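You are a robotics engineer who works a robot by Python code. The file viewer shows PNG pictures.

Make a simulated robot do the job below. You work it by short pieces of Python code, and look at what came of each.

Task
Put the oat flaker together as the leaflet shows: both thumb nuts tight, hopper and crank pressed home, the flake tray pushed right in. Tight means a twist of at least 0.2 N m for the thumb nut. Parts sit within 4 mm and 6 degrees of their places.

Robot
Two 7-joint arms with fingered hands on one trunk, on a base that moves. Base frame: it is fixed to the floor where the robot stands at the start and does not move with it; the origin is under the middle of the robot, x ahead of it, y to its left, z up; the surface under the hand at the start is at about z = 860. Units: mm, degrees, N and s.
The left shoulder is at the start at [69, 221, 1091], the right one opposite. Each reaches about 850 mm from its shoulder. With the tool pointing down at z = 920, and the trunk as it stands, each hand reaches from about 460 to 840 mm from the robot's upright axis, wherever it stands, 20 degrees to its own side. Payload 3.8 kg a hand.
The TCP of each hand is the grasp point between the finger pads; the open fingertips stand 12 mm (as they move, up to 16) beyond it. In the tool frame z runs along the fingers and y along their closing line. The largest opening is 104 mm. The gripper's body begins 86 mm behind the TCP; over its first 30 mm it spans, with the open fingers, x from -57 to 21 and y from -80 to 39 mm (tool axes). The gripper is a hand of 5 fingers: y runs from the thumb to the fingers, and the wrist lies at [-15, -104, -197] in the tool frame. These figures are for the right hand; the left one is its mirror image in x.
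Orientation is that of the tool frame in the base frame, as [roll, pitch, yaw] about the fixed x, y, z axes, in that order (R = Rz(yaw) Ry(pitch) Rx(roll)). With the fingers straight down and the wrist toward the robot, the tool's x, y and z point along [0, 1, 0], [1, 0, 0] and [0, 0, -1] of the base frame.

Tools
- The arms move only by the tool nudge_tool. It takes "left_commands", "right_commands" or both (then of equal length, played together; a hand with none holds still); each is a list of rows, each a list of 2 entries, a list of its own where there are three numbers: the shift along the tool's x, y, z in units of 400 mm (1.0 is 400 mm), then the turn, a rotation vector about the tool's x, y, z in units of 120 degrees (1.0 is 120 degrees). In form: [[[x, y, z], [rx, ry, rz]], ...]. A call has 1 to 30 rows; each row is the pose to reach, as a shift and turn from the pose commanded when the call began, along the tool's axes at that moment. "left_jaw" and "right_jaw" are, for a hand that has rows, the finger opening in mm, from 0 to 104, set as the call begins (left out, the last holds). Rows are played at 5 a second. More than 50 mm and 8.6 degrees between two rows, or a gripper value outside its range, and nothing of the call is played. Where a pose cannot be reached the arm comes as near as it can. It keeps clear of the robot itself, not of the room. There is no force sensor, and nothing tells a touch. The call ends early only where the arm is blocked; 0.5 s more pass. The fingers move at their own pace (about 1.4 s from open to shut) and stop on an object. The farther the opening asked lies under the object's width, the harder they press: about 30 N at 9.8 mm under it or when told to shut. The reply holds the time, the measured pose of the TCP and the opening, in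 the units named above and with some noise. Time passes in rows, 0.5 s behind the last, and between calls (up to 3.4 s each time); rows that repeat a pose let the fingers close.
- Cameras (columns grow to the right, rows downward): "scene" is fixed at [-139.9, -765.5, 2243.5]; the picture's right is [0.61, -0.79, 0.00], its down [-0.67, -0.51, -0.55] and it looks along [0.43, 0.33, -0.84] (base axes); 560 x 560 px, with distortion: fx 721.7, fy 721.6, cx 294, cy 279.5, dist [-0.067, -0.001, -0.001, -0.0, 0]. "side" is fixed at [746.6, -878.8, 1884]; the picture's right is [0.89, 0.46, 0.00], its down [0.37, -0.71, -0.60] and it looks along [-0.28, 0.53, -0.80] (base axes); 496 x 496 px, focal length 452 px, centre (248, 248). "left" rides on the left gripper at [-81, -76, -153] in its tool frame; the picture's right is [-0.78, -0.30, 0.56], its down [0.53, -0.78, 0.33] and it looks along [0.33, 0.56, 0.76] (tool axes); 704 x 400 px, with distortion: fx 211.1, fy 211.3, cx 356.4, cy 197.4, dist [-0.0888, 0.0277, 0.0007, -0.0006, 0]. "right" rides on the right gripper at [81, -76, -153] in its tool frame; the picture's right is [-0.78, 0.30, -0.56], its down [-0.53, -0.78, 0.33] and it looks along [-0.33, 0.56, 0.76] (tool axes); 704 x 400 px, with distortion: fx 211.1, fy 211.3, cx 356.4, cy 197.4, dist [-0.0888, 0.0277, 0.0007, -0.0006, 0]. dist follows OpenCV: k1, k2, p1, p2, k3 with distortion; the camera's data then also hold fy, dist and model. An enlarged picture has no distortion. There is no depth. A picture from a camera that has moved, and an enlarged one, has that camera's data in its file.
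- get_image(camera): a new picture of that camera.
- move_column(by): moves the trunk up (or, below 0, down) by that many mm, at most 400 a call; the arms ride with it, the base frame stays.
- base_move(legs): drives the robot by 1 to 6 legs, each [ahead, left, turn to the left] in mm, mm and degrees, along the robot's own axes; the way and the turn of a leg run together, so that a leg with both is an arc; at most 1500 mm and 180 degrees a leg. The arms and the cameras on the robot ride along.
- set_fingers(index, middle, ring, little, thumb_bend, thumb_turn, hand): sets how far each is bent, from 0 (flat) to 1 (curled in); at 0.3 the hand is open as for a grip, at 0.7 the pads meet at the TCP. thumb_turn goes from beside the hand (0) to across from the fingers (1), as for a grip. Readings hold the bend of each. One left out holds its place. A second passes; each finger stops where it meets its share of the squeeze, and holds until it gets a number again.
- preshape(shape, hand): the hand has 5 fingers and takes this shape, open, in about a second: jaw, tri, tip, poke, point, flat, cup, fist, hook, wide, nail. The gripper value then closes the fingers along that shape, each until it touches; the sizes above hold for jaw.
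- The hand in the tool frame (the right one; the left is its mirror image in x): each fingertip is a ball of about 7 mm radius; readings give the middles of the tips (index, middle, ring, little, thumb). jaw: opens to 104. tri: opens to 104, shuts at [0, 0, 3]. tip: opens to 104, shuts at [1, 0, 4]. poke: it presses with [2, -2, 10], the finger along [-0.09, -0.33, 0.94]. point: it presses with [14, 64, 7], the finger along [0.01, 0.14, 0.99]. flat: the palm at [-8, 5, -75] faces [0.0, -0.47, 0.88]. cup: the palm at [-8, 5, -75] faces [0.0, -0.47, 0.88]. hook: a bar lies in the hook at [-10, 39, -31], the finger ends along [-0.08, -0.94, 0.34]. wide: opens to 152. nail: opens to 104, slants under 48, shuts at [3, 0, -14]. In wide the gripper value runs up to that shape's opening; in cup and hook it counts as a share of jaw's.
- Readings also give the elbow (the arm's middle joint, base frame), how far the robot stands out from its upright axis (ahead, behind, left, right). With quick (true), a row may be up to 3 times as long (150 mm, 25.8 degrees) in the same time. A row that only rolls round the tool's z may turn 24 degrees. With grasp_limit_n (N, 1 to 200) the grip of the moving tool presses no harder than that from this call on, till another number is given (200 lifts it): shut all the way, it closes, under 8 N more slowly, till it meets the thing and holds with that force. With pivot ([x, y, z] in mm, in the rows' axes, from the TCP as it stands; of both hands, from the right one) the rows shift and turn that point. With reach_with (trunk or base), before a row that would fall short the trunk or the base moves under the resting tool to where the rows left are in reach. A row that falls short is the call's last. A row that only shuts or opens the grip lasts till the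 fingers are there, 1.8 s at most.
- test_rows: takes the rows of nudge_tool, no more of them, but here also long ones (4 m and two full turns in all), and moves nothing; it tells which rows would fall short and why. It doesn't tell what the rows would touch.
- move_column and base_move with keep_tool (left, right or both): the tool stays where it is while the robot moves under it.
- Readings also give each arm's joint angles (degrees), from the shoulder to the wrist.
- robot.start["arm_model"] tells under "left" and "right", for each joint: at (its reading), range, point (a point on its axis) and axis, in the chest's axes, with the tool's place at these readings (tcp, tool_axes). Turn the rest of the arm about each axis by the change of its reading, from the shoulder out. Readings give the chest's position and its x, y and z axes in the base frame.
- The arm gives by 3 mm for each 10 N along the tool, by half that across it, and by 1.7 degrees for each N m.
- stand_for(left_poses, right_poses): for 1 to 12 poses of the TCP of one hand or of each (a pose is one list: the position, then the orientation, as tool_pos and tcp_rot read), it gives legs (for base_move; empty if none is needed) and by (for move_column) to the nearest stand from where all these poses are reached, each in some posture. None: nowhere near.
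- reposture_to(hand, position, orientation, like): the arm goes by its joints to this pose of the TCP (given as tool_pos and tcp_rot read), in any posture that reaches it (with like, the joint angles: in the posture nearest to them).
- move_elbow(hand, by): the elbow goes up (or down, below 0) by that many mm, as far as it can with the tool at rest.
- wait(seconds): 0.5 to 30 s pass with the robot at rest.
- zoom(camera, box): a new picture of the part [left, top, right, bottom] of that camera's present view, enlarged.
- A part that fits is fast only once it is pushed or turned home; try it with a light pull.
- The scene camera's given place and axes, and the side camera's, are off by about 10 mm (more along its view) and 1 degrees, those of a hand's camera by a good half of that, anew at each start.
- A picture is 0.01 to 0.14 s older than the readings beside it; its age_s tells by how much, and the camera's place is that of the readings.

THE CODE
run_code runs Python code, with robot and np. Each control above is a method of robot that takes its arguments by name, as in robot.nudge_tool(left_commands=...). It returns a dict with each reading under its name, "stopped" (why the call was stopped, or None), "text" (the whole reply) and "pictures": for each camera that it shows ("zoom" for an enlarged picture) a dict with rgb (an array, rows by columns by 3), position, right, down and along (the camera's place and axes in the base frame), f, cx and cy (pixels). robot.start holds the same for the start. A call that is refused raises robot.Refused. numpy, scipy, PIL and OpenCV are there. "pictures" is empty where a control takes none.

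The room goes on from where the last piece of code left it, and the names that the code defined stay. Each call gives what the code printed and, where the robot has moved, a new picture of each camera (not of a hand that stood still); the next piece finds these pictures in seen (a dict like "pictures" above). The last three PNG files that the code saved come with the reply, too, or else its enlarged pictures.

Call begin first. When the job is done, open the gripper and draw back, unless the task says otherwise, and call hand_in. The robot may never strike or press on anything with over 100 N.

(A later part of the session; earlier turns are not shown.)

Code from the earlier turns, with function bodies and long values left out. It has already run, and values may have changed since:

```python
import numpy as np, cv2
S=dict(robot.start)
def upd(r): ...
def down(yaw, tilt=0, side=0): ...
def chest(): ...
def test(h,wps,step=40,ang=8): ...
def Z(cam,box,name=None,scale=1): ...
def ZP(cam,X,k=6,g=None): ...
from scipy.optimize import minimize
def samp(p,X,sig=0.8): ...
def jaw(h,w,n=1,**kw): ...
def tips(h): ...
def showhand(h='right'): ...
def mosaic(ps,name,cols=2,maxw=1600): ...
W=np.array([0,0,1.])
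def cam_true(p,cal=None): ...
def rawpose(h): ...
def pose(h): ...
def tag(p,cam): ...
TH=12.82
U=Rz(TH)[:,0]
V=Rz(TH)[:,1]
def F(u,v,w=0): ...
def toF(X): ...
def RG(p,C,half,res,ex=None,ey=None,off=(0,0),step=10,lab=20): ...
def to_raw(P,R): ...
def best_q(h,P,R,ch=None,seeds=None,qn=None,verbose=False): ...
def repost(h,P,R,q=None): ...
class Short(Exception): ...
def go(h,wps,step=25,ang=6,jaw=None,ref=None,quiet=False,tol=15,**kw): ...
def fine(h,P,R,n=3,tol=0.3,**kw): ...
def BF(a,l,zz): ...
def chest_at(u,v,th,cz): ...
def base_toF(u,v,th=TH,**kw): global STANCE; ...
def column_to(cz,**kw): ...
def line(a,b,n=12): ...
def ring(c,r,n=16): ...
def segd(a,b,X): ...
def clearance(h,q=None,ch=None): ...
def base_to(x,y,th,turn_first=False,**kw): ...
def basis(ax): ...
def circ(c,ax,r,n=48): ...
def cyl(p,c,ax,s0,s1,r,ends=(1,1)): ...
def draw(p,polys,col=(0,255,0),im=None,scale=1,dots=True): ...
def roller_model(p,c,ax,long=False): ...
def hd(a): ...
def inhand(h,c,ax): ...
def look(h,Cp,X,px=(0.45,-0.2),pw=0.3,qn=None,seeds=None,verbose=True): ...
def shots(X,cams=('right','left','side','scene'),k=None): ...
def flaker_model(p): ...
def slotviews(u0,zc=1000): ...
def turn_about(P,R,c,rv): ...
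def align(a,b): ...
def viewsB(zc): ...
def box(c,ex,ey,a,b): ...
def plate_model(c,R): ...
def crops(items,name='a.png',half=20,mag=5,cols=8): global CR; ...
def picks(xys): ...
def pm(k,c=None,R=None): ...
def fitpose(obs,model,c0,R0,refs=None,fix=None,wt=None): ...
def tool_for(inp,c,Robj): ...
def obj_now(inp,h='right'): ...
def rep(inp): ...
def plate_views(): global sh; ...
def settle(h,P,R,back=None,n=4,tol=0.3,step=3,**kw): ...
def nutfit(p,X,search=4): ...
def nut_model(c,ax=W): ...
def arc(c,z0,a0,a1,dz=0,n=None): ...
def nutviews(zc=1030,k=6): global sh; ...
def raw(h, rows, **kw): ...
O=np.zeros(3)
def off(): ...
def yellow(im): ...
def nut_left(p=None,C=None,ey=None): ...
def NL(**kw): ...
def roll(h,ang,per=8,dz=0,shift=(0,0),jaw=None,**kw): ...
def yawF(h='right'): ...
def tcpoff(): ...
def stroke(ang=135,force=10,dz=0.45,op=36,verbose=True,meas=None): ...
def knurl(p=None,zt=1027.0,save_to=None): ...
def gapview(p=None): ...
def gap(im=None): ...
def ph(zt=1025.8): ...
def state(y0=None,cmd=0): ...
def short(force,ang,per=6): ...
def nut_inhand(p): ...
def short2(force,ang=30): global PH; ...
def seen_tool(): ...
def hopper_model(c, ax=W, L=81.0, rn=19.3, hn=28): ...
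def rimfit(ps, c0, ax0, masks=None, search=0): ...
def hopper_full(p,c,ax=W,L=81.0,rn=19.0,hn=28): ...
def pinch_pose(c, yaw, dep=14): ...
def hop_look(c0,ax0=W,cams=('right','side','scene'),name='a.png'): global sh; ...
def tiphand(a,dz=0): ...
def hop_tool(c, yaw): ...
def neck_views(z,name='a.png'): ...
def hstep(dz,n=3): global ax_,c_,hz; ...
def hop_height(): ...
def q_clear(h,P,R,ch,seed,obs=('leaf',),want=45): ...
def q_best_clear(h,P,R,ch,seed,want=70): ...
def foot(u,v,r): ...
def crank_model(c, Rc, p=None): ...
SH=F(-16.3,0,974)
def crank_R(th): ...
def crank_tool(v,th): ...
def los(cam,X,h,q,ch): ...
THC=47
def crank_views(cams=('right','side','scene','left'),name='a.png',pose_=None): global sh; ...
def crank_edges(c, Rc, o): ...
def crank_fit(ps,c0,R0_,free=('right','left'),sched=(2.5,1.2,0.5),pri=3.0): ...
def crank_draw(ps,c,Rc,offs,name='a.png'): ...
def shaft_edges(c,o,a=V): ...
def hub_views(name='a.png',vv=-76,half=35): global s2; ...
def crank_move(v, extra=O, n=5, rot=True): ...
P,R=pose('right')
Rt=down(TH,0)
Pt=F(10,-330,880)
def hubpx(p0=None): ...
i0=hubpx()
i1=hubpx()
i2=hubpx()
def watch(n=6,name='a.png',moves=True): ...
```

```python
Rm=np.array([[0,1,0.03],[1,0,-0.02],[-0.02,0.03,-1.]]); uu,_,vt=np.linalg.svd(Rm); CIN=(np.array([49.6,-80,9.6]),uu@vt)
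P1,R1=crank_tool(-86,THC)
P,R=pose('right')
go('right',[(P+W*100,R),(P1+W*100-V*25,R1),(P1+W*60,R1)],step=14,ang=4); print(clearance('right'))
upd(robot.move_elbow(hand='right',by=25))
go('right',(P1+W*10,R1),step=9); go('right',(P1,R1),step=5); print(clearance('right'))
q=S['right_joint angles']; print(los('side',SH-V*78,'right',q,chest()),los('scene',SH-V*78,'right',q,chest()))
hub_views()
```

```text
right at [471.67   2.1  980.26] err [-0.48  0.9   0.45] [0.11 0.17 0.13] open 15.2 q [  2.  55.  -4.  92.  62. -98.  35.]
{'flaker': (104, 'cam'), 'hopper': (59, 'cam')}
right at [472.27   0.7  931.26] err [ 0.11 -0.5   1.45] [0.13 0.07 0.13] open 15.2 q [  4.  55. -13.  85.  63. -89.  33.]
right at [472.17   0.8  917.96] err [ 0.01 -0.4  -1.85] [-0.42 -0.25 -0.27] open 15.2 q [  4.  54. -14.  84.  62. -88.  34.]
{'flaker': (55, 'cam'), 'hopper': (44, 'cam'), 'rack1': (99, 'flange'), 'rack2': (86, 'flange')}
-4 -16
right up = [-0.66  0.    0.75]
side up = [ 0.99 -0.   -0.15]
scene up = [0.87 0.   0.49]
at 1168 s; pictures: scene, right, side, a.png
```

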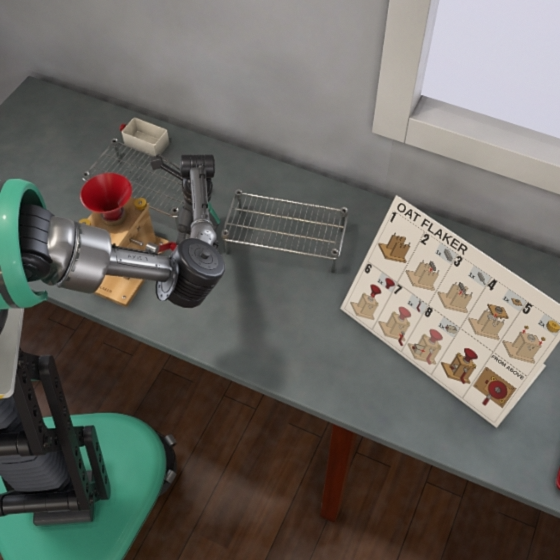

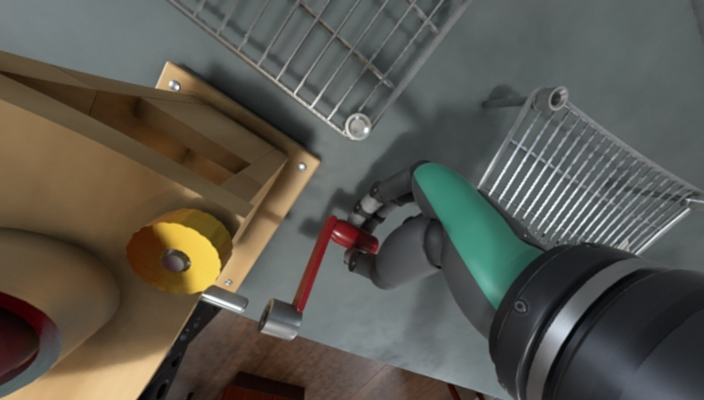

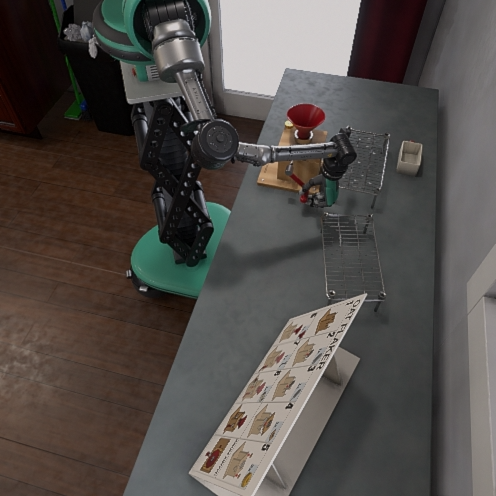

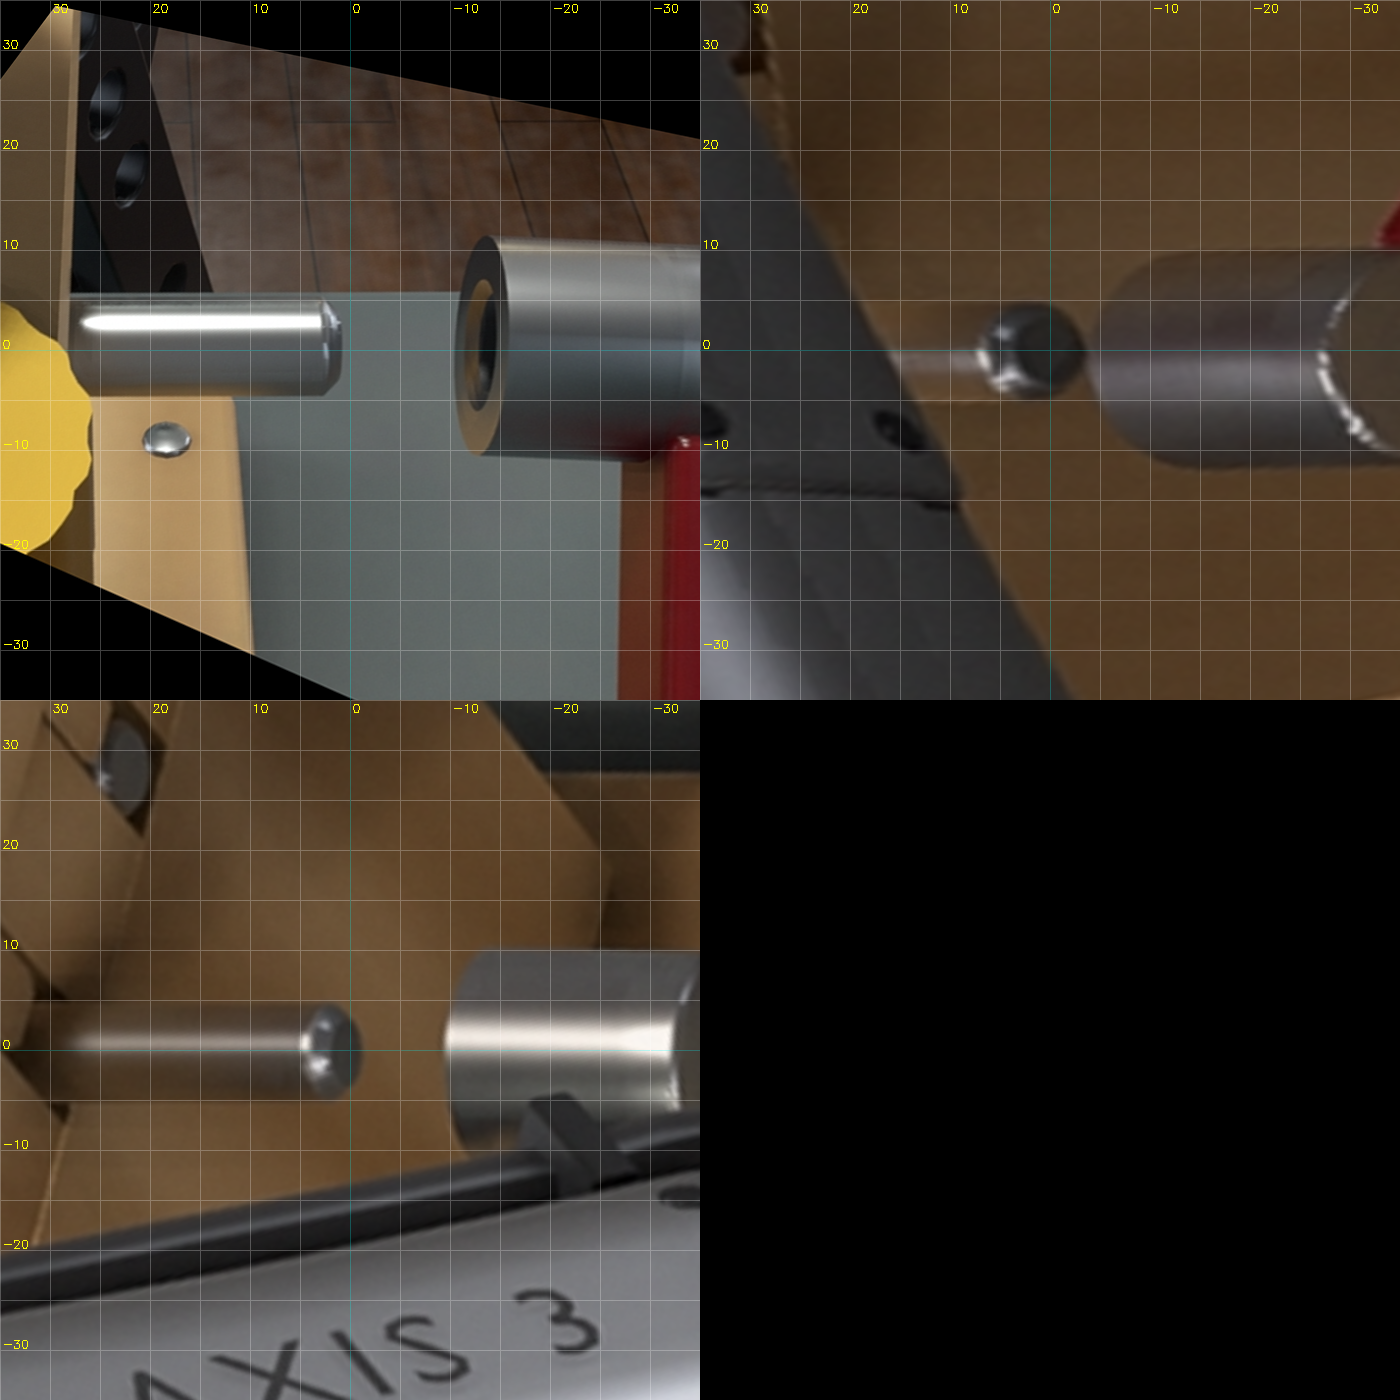

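```python
def hub_meas(v0,show=None):
    Xc=SH+V*-76; p=ZP('right',Xc+V*(v0+76-8)*0.7,3.6); o,_=cam_true(p); _,_,m=shaft_edges(Xc,o); m=m if m@W>0 else -m
    def esc(P,N,dd): return np.sqrt(np.minimum(np.linalg.norm(samp(p,P+N*dd)-samp(p,P-N*dd),axis=1),90)+1).mean()
    ss=np.arange(-3,3,0.1); s_end=min(-3,v0+76+16+3) if False else 0
    def shs(x):
        Pp=np.array([Xc+V*s+m*(x+sg*4.9) for sg in (1,-1) for s in np.linspace(max(3,v0+76+4),max(16,v0+76+8),8)]); return esc(Pp,np.tile(m,(16,1)),0.3)
    xs=ss[np.argmax([shs(x) for x in ss])]
    nrm=np.cross(V,m); nrm=nrm if nrm@np.cross(-m,V)>0 else -nrm
    def pose_(x):
        a=V*np.cos(np.radians(x[2]))+m*np.sin(np.radians(x[2])); r=-m*np.cos(np.radians(x[2]))+V*np.sin(np.radians(x[2]))
        return SH+V*x[0]+m*(xs+x[1]),np.c_[r,a,np.cross(r,a)]
    def edges(x):
        P,N=crank_edges(*pose_(x),o); keep=np.r_[0:28,48:len(P)-28]; return P[keep],N[keep]
    g=[(v0+a,b,b*1.1) for a in np.arange(-7,7.1,1.4) for b in np.arange(-5,5.1,1.)]
    x=np.array(max(g,key=lambda x:esc(*edges(x),0.9)))
    for dd in (0.8,0.3):
        o_=minimize(lambda x:-esc(*edges(x),dd),x,method='Nelder-Mead',options=dict(xatol=.03,fatol=1e-3,initial_simplex=x+np.vstack([np.zeros(3),np.diag([.7,.7,2])]))); x=o_.x
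    if show is not None: show.append(draw(p,[edges(x)[0]]))
    print('mouth v %.1f lat %.1f tilt %.1f (shaft %.1f) score %.1f'%(*x,xs,-o_.fun)); return x,m
ims=[]; vn=-89
for i in range(4):
    x,m=hub_meas(vn,ims); raw('right',[(V*0.5,O),(V*1,O)]); vn+=1
mosaic(ims,'a.png',2)
```

```text
mouth v -89.0 lat 0.3 tilt 2.5 (shaft 0.1) score 6.7
mouth v -83.8 lat -1.7 tilt 0.5 (shaft -0.6) score 6.5
mouth v -83.0 lat -1.8 tilt 0.3 (shaft 0.4) score 7.1
mouth v -82.5 lat -1.0 tilt 0.5 (shaft -0.6) score 6.8
at 1171 s; pictures: scene, right, side, a.png
```

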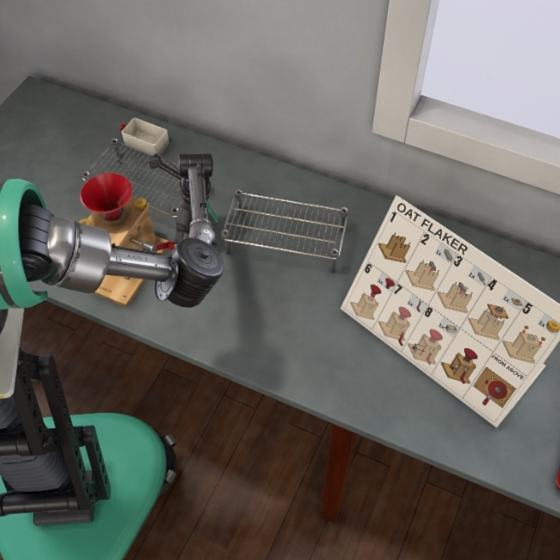

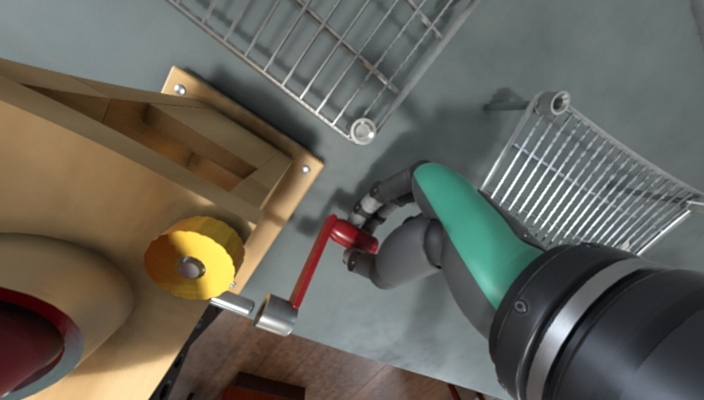

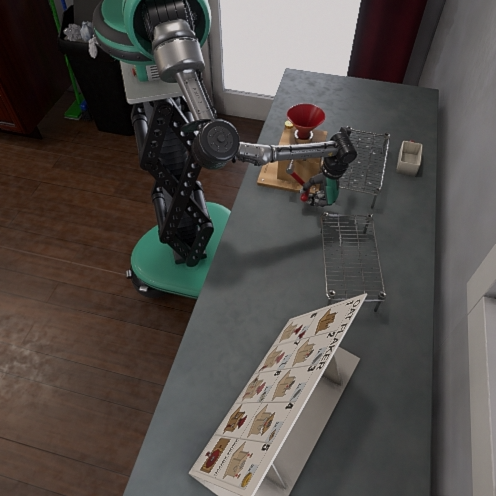

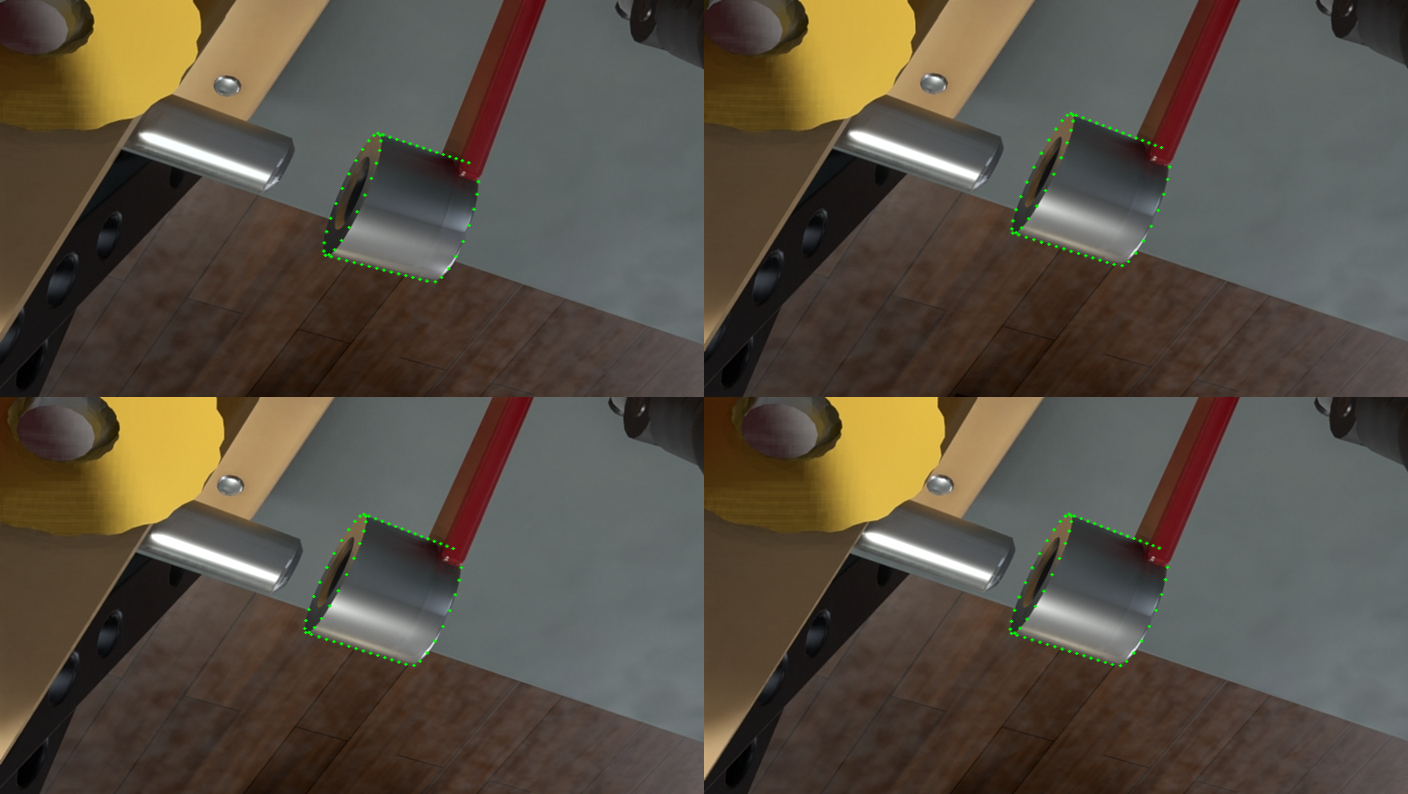

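```python
nn=U*0.75+W*0.66
raw('right',[(m*1.3+nn*0.7+V*0.5,O),(m*1.3+nn*0.7+V*1,O)]); ims=[]
for i in range(4):
    x,m=hub_meas(-80.5,ims)
    if abs(x[1])<0.8 and abs(x[2])<2: break
    raw('right',[(-m*np.clip(x[1],-1.5,1.5)*0.7,O)])
else: raise Exception('not in line')
hub_views('b.png')
D=-68-x[0]; n=int(np.ceil(D/1.2))
raw('right',[(V*D*k/n,O) for k in range(1,n+1)])
x,m=hub_meas(-69,ims); print(tips('right')[[0,1,4]].tolist(),np.round(toF(pose('right')[0]),1))
hub_views('a.png')
```

```text
mouth v -81.7 lat 0.5 tilt 1.2 (shaft 0.5) score 6.8
right up = [-0.66 -0.    0.75]
side up = [ 0.99 -0.   -0.15]
scene up = [0.87 0.   0.49]
mouth v -73.2 lat 2.7 tilt 3.2 (shaft -0.8) score 6.3
[[9.2, 12.7, 3.2], [-8.6, 15.1, 5.6], [-1.5, -18.9, 3.0]] [  42.1 -119.   919.3]
right up = [-0.66 -0.    0.75]
side up = [ 0.99 -0.   -0.15]
scene up = [0.87 0.   0.49]
at 1174 s; pictures: scene, right, side, b.png, a.png
```

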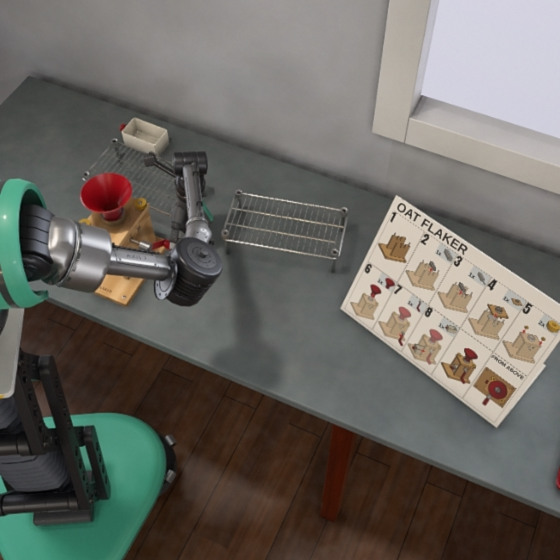

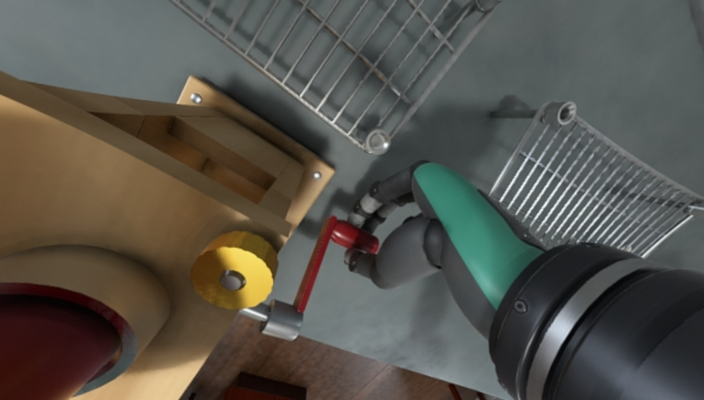

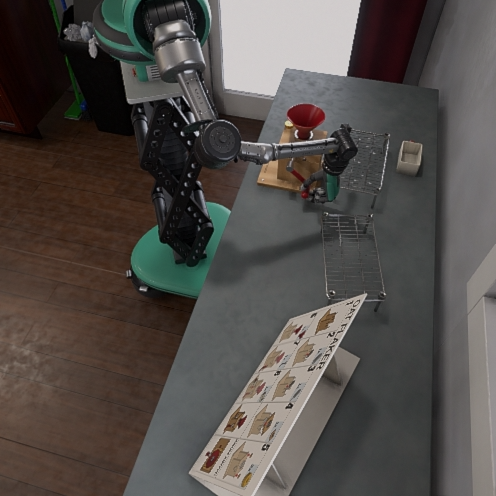

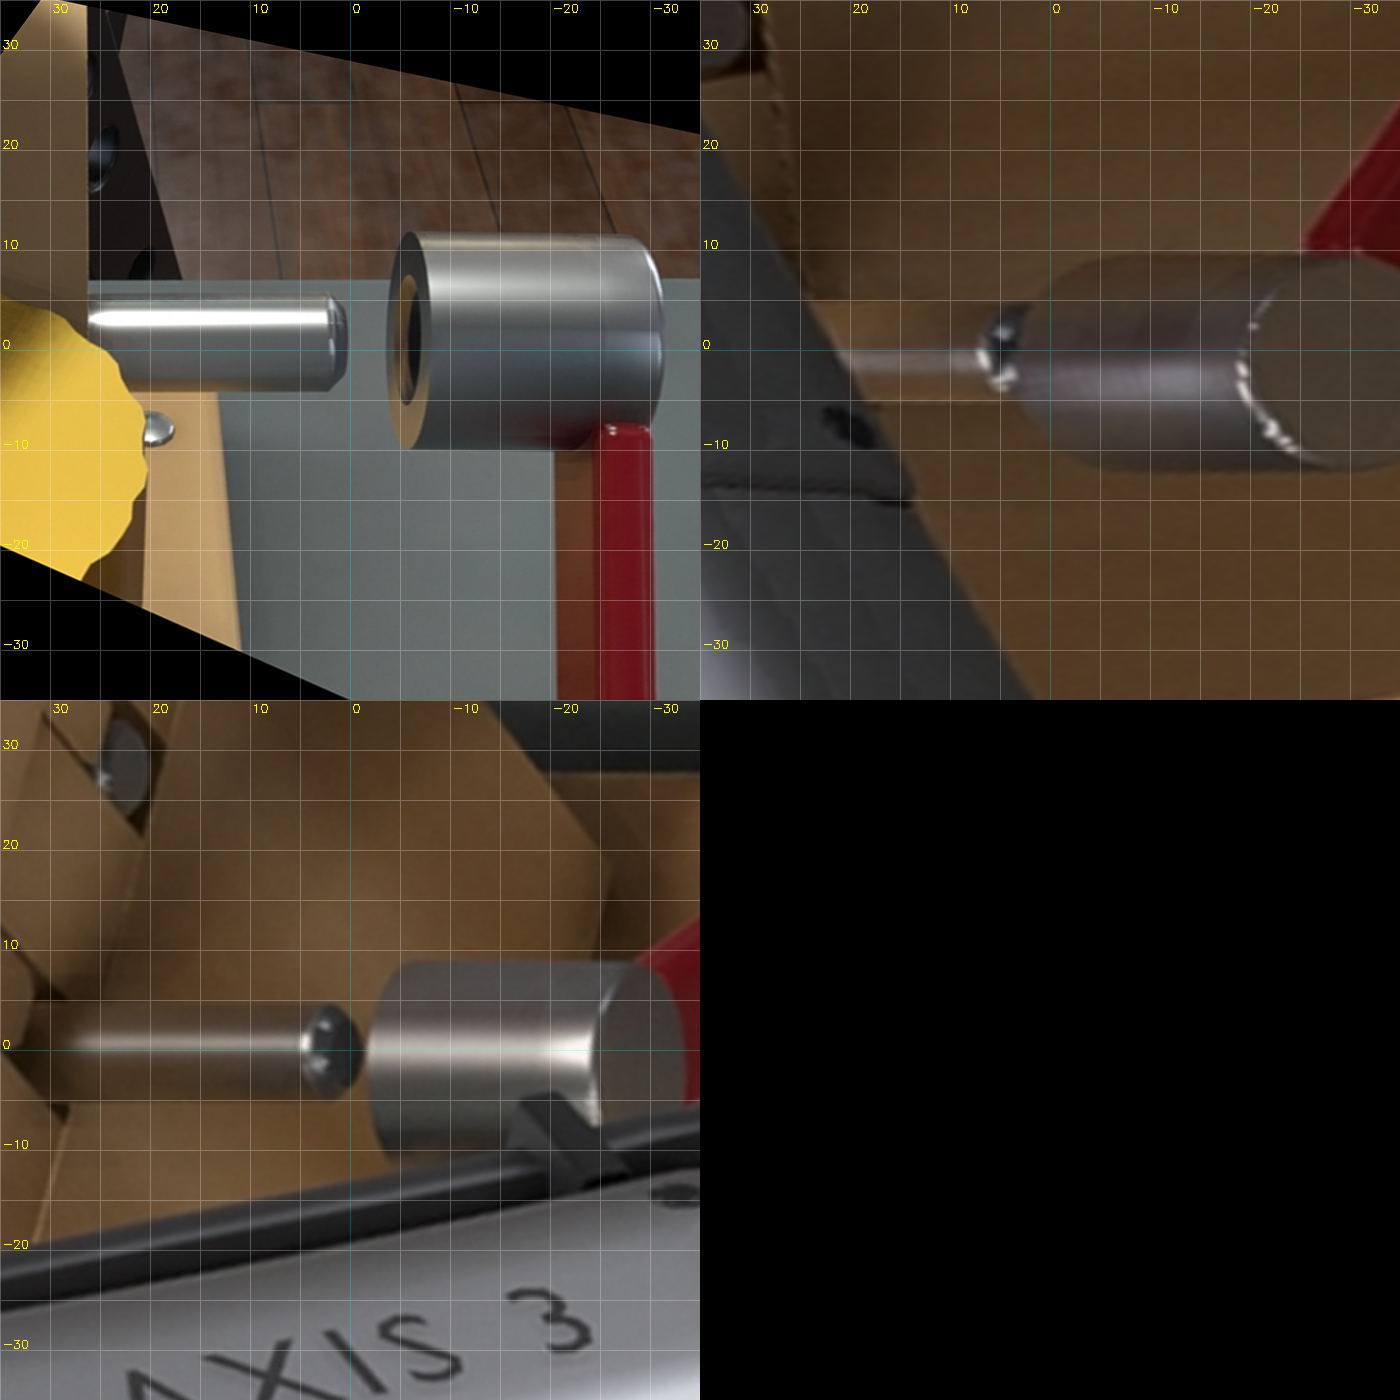

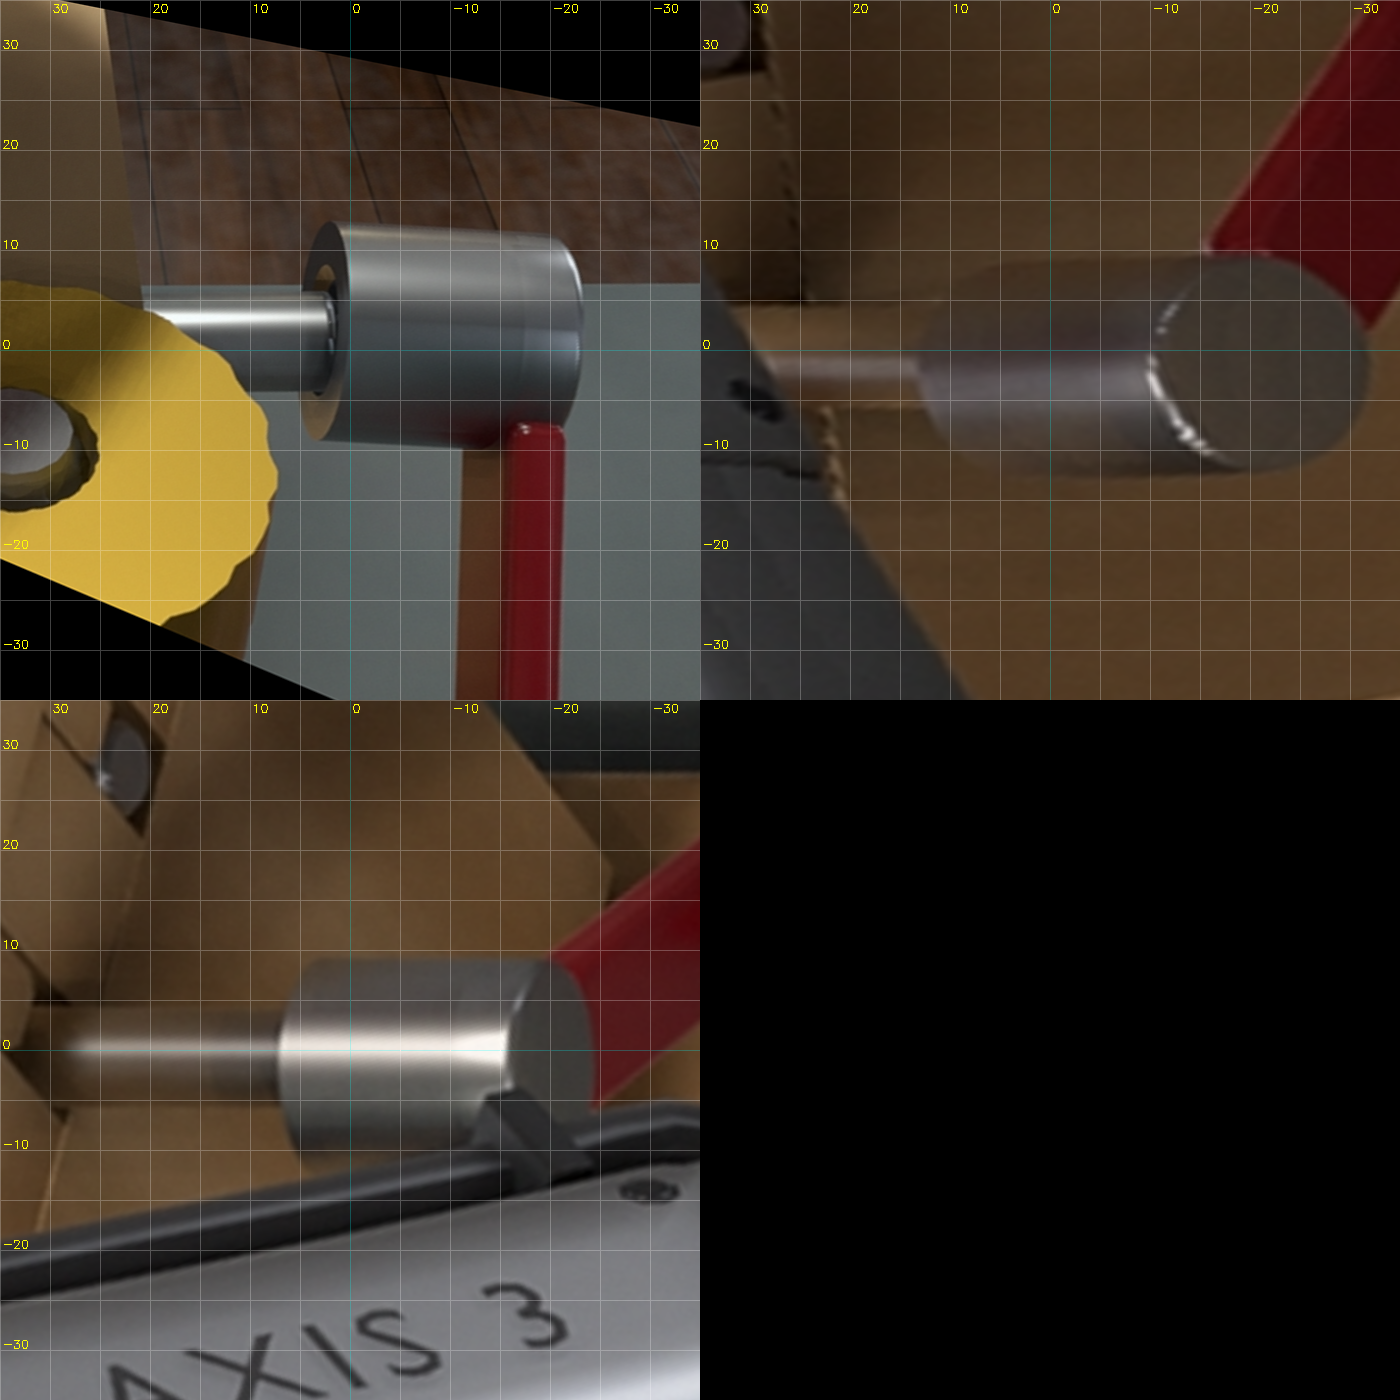

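```python
d=nn*1.6-m*0.8
raw('right',[(d*k/4,O) for k in range(1,5)])
x,m=hub_meas(-71); print(tips('right')[[0,1,4]].tolist(),np.round(toF(pose('right')[0]),1))
hub_views('a.png')
```

```text
mouth v -72.0 lat 2.4 tilt 3.6 (shaft 0.0) score 6.3
[[9.2, 12.7, 3.2], [-7.3, 15.5, 4.5], [-2.2, -16.6, 3.5]] [  43.5 -118.6  921. ]
right up = [-0.66 -0.    0.75]
side up = [ 0.99 -0.   -0.15]
scene up = [0.87 0.   0.49]
at 1175 s; pictures: scene, side, a.png
```

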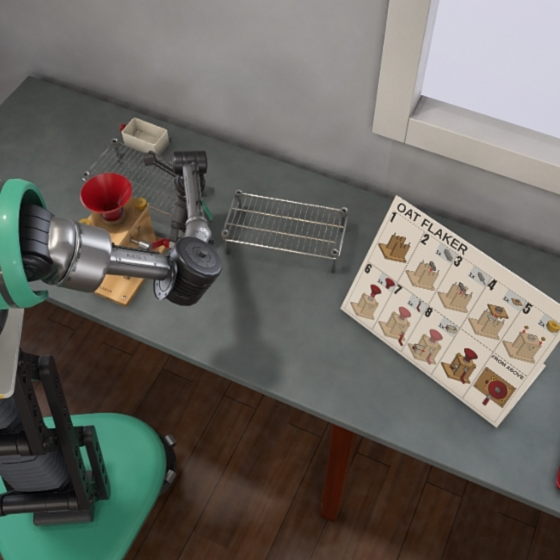

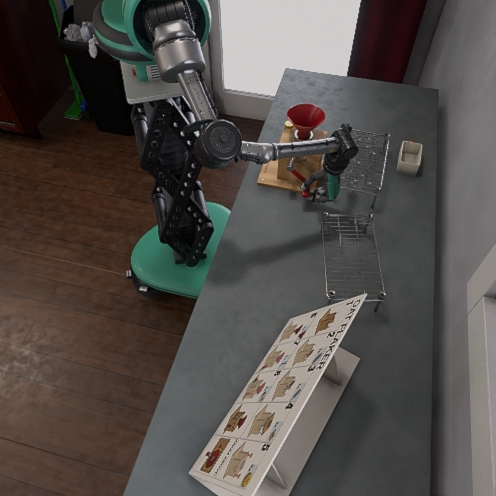

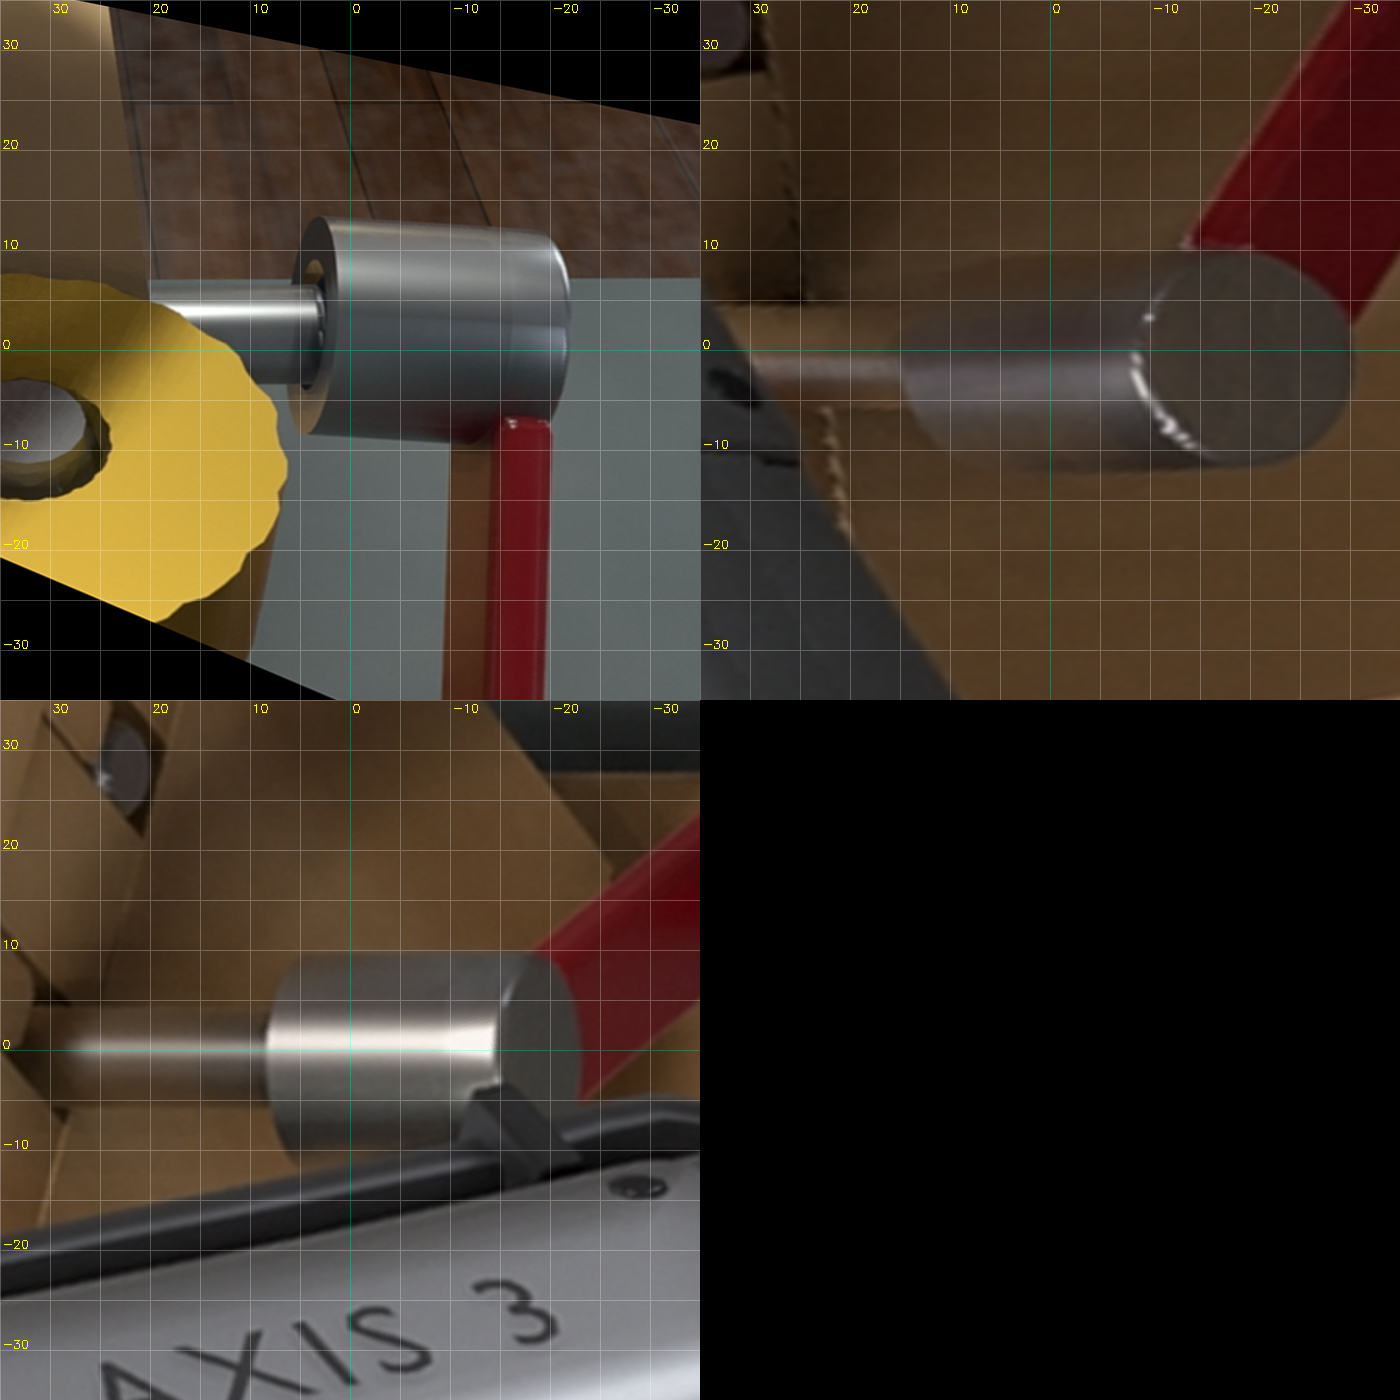

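```python
raw('right',[(V*-k,O) for k in (2,4,6,8,10)])
for i in range(3):
    x,m=hub_meas(-78); raw('right',[(O,O)])
hub_views('a.png')
```

```text
mouth v -74.9 lat -3.2 tilt -0.9 (shaft 1.4) score 7.1
mouth v -74.9 lat -3.1 tilt -0.9 (shaft 1.3) score 6.9
mouth v -74.8 lat -3.1 tilt -0.9 (shaft 1.4) score 7.0
right up = [-0.66  0.    0.75]
side up = [ 0.99 -0.   -0.15]
scene up = [0.87 0.   0.49]
at 1177 s; pictures: scene, right, side, a.png
```

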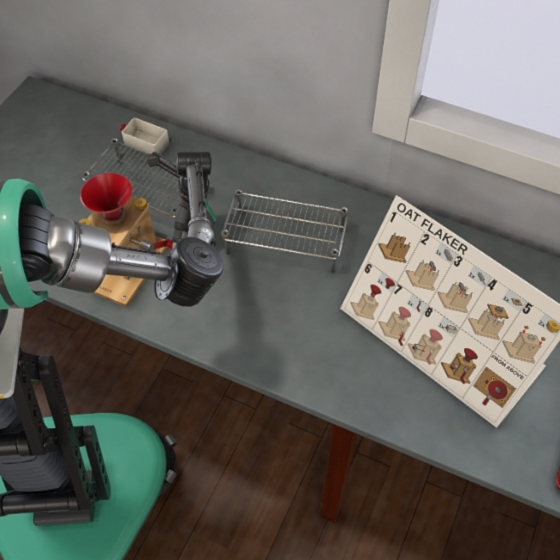

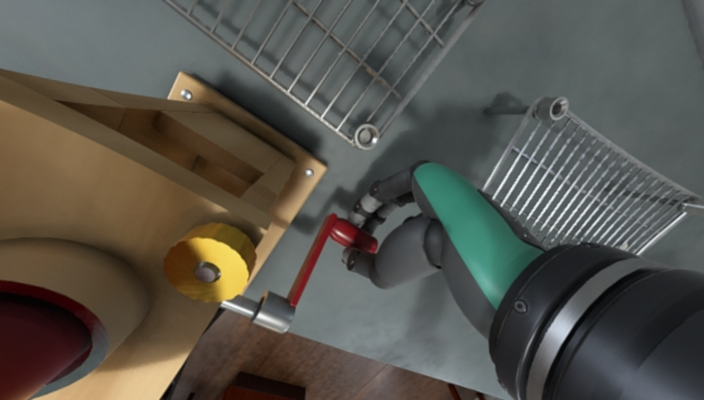

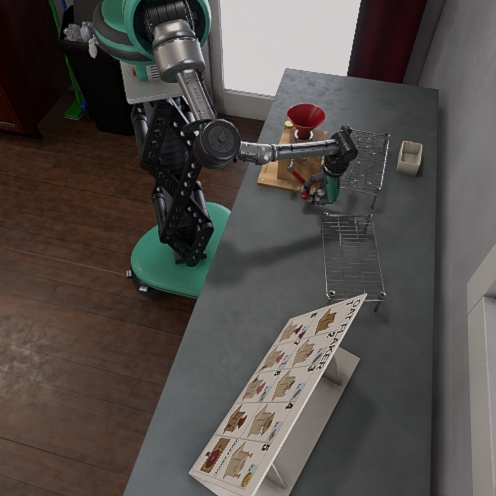

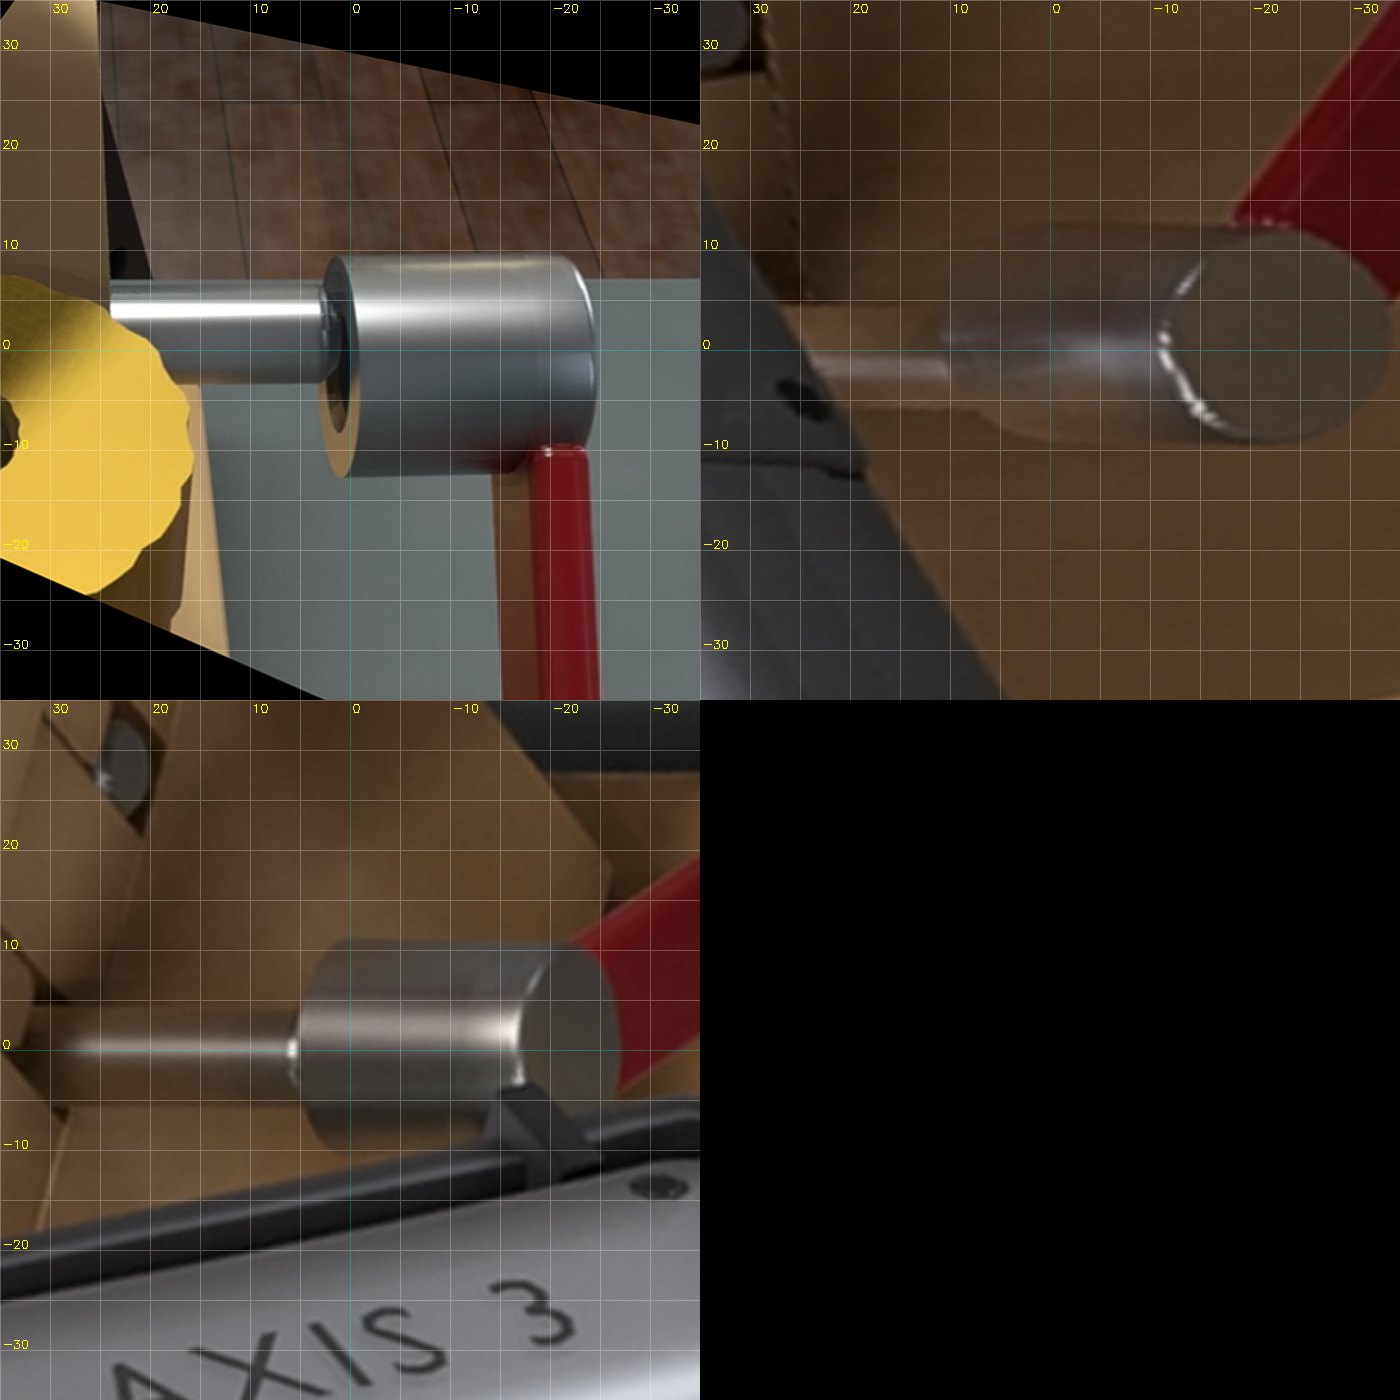

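```python
raw('right',[(m*1.1+V*0.5,O),(m*2.2+V*1.5,O)])
x,m=hub_meas(-74)
for i in range(4):
    raw('right',[(V*1,O),(V*2,O)]); x0=x.copy(); x,m=hub_meas(x[0]+1.5)
    if x[2]>2.8: break
hub_views('a.png'); print(tips('right')[[0,1,4]].tolist(),np.round(toF(pose('right')[0]),1))
```

```text
mouth v -73.1 lat -1.2 tilt -0.8 (shaft 0.1) score 7.0
mouth v -73.8 lat 3.2 tilt 1.4 (shaft -1.1) score 6.3
mouth v -71.8 lat 4.2 tilt 1.3 (shaft -2.9) score 6.8
mouth v -72.2 lat 3.4 tilt 1.9 (shaft -1.4) score 6.4
mouth v -71.7 lat 3.2 tilt 2.5 (shaft -2.0) score 6.6
right up = [-0.66 -0.    0.75]
side up = [ 0.99 -0.   -0.15]
scene up = [0.87 0.   0.49]
[[8.3, 14.2, 4.8], [-8.9, 14.8, 4.2], [-1.0, -17.0, 1.6]] [  43.9 -118.9  922.1]
at 1182 s; pictures: scene, right, side, a.png
```

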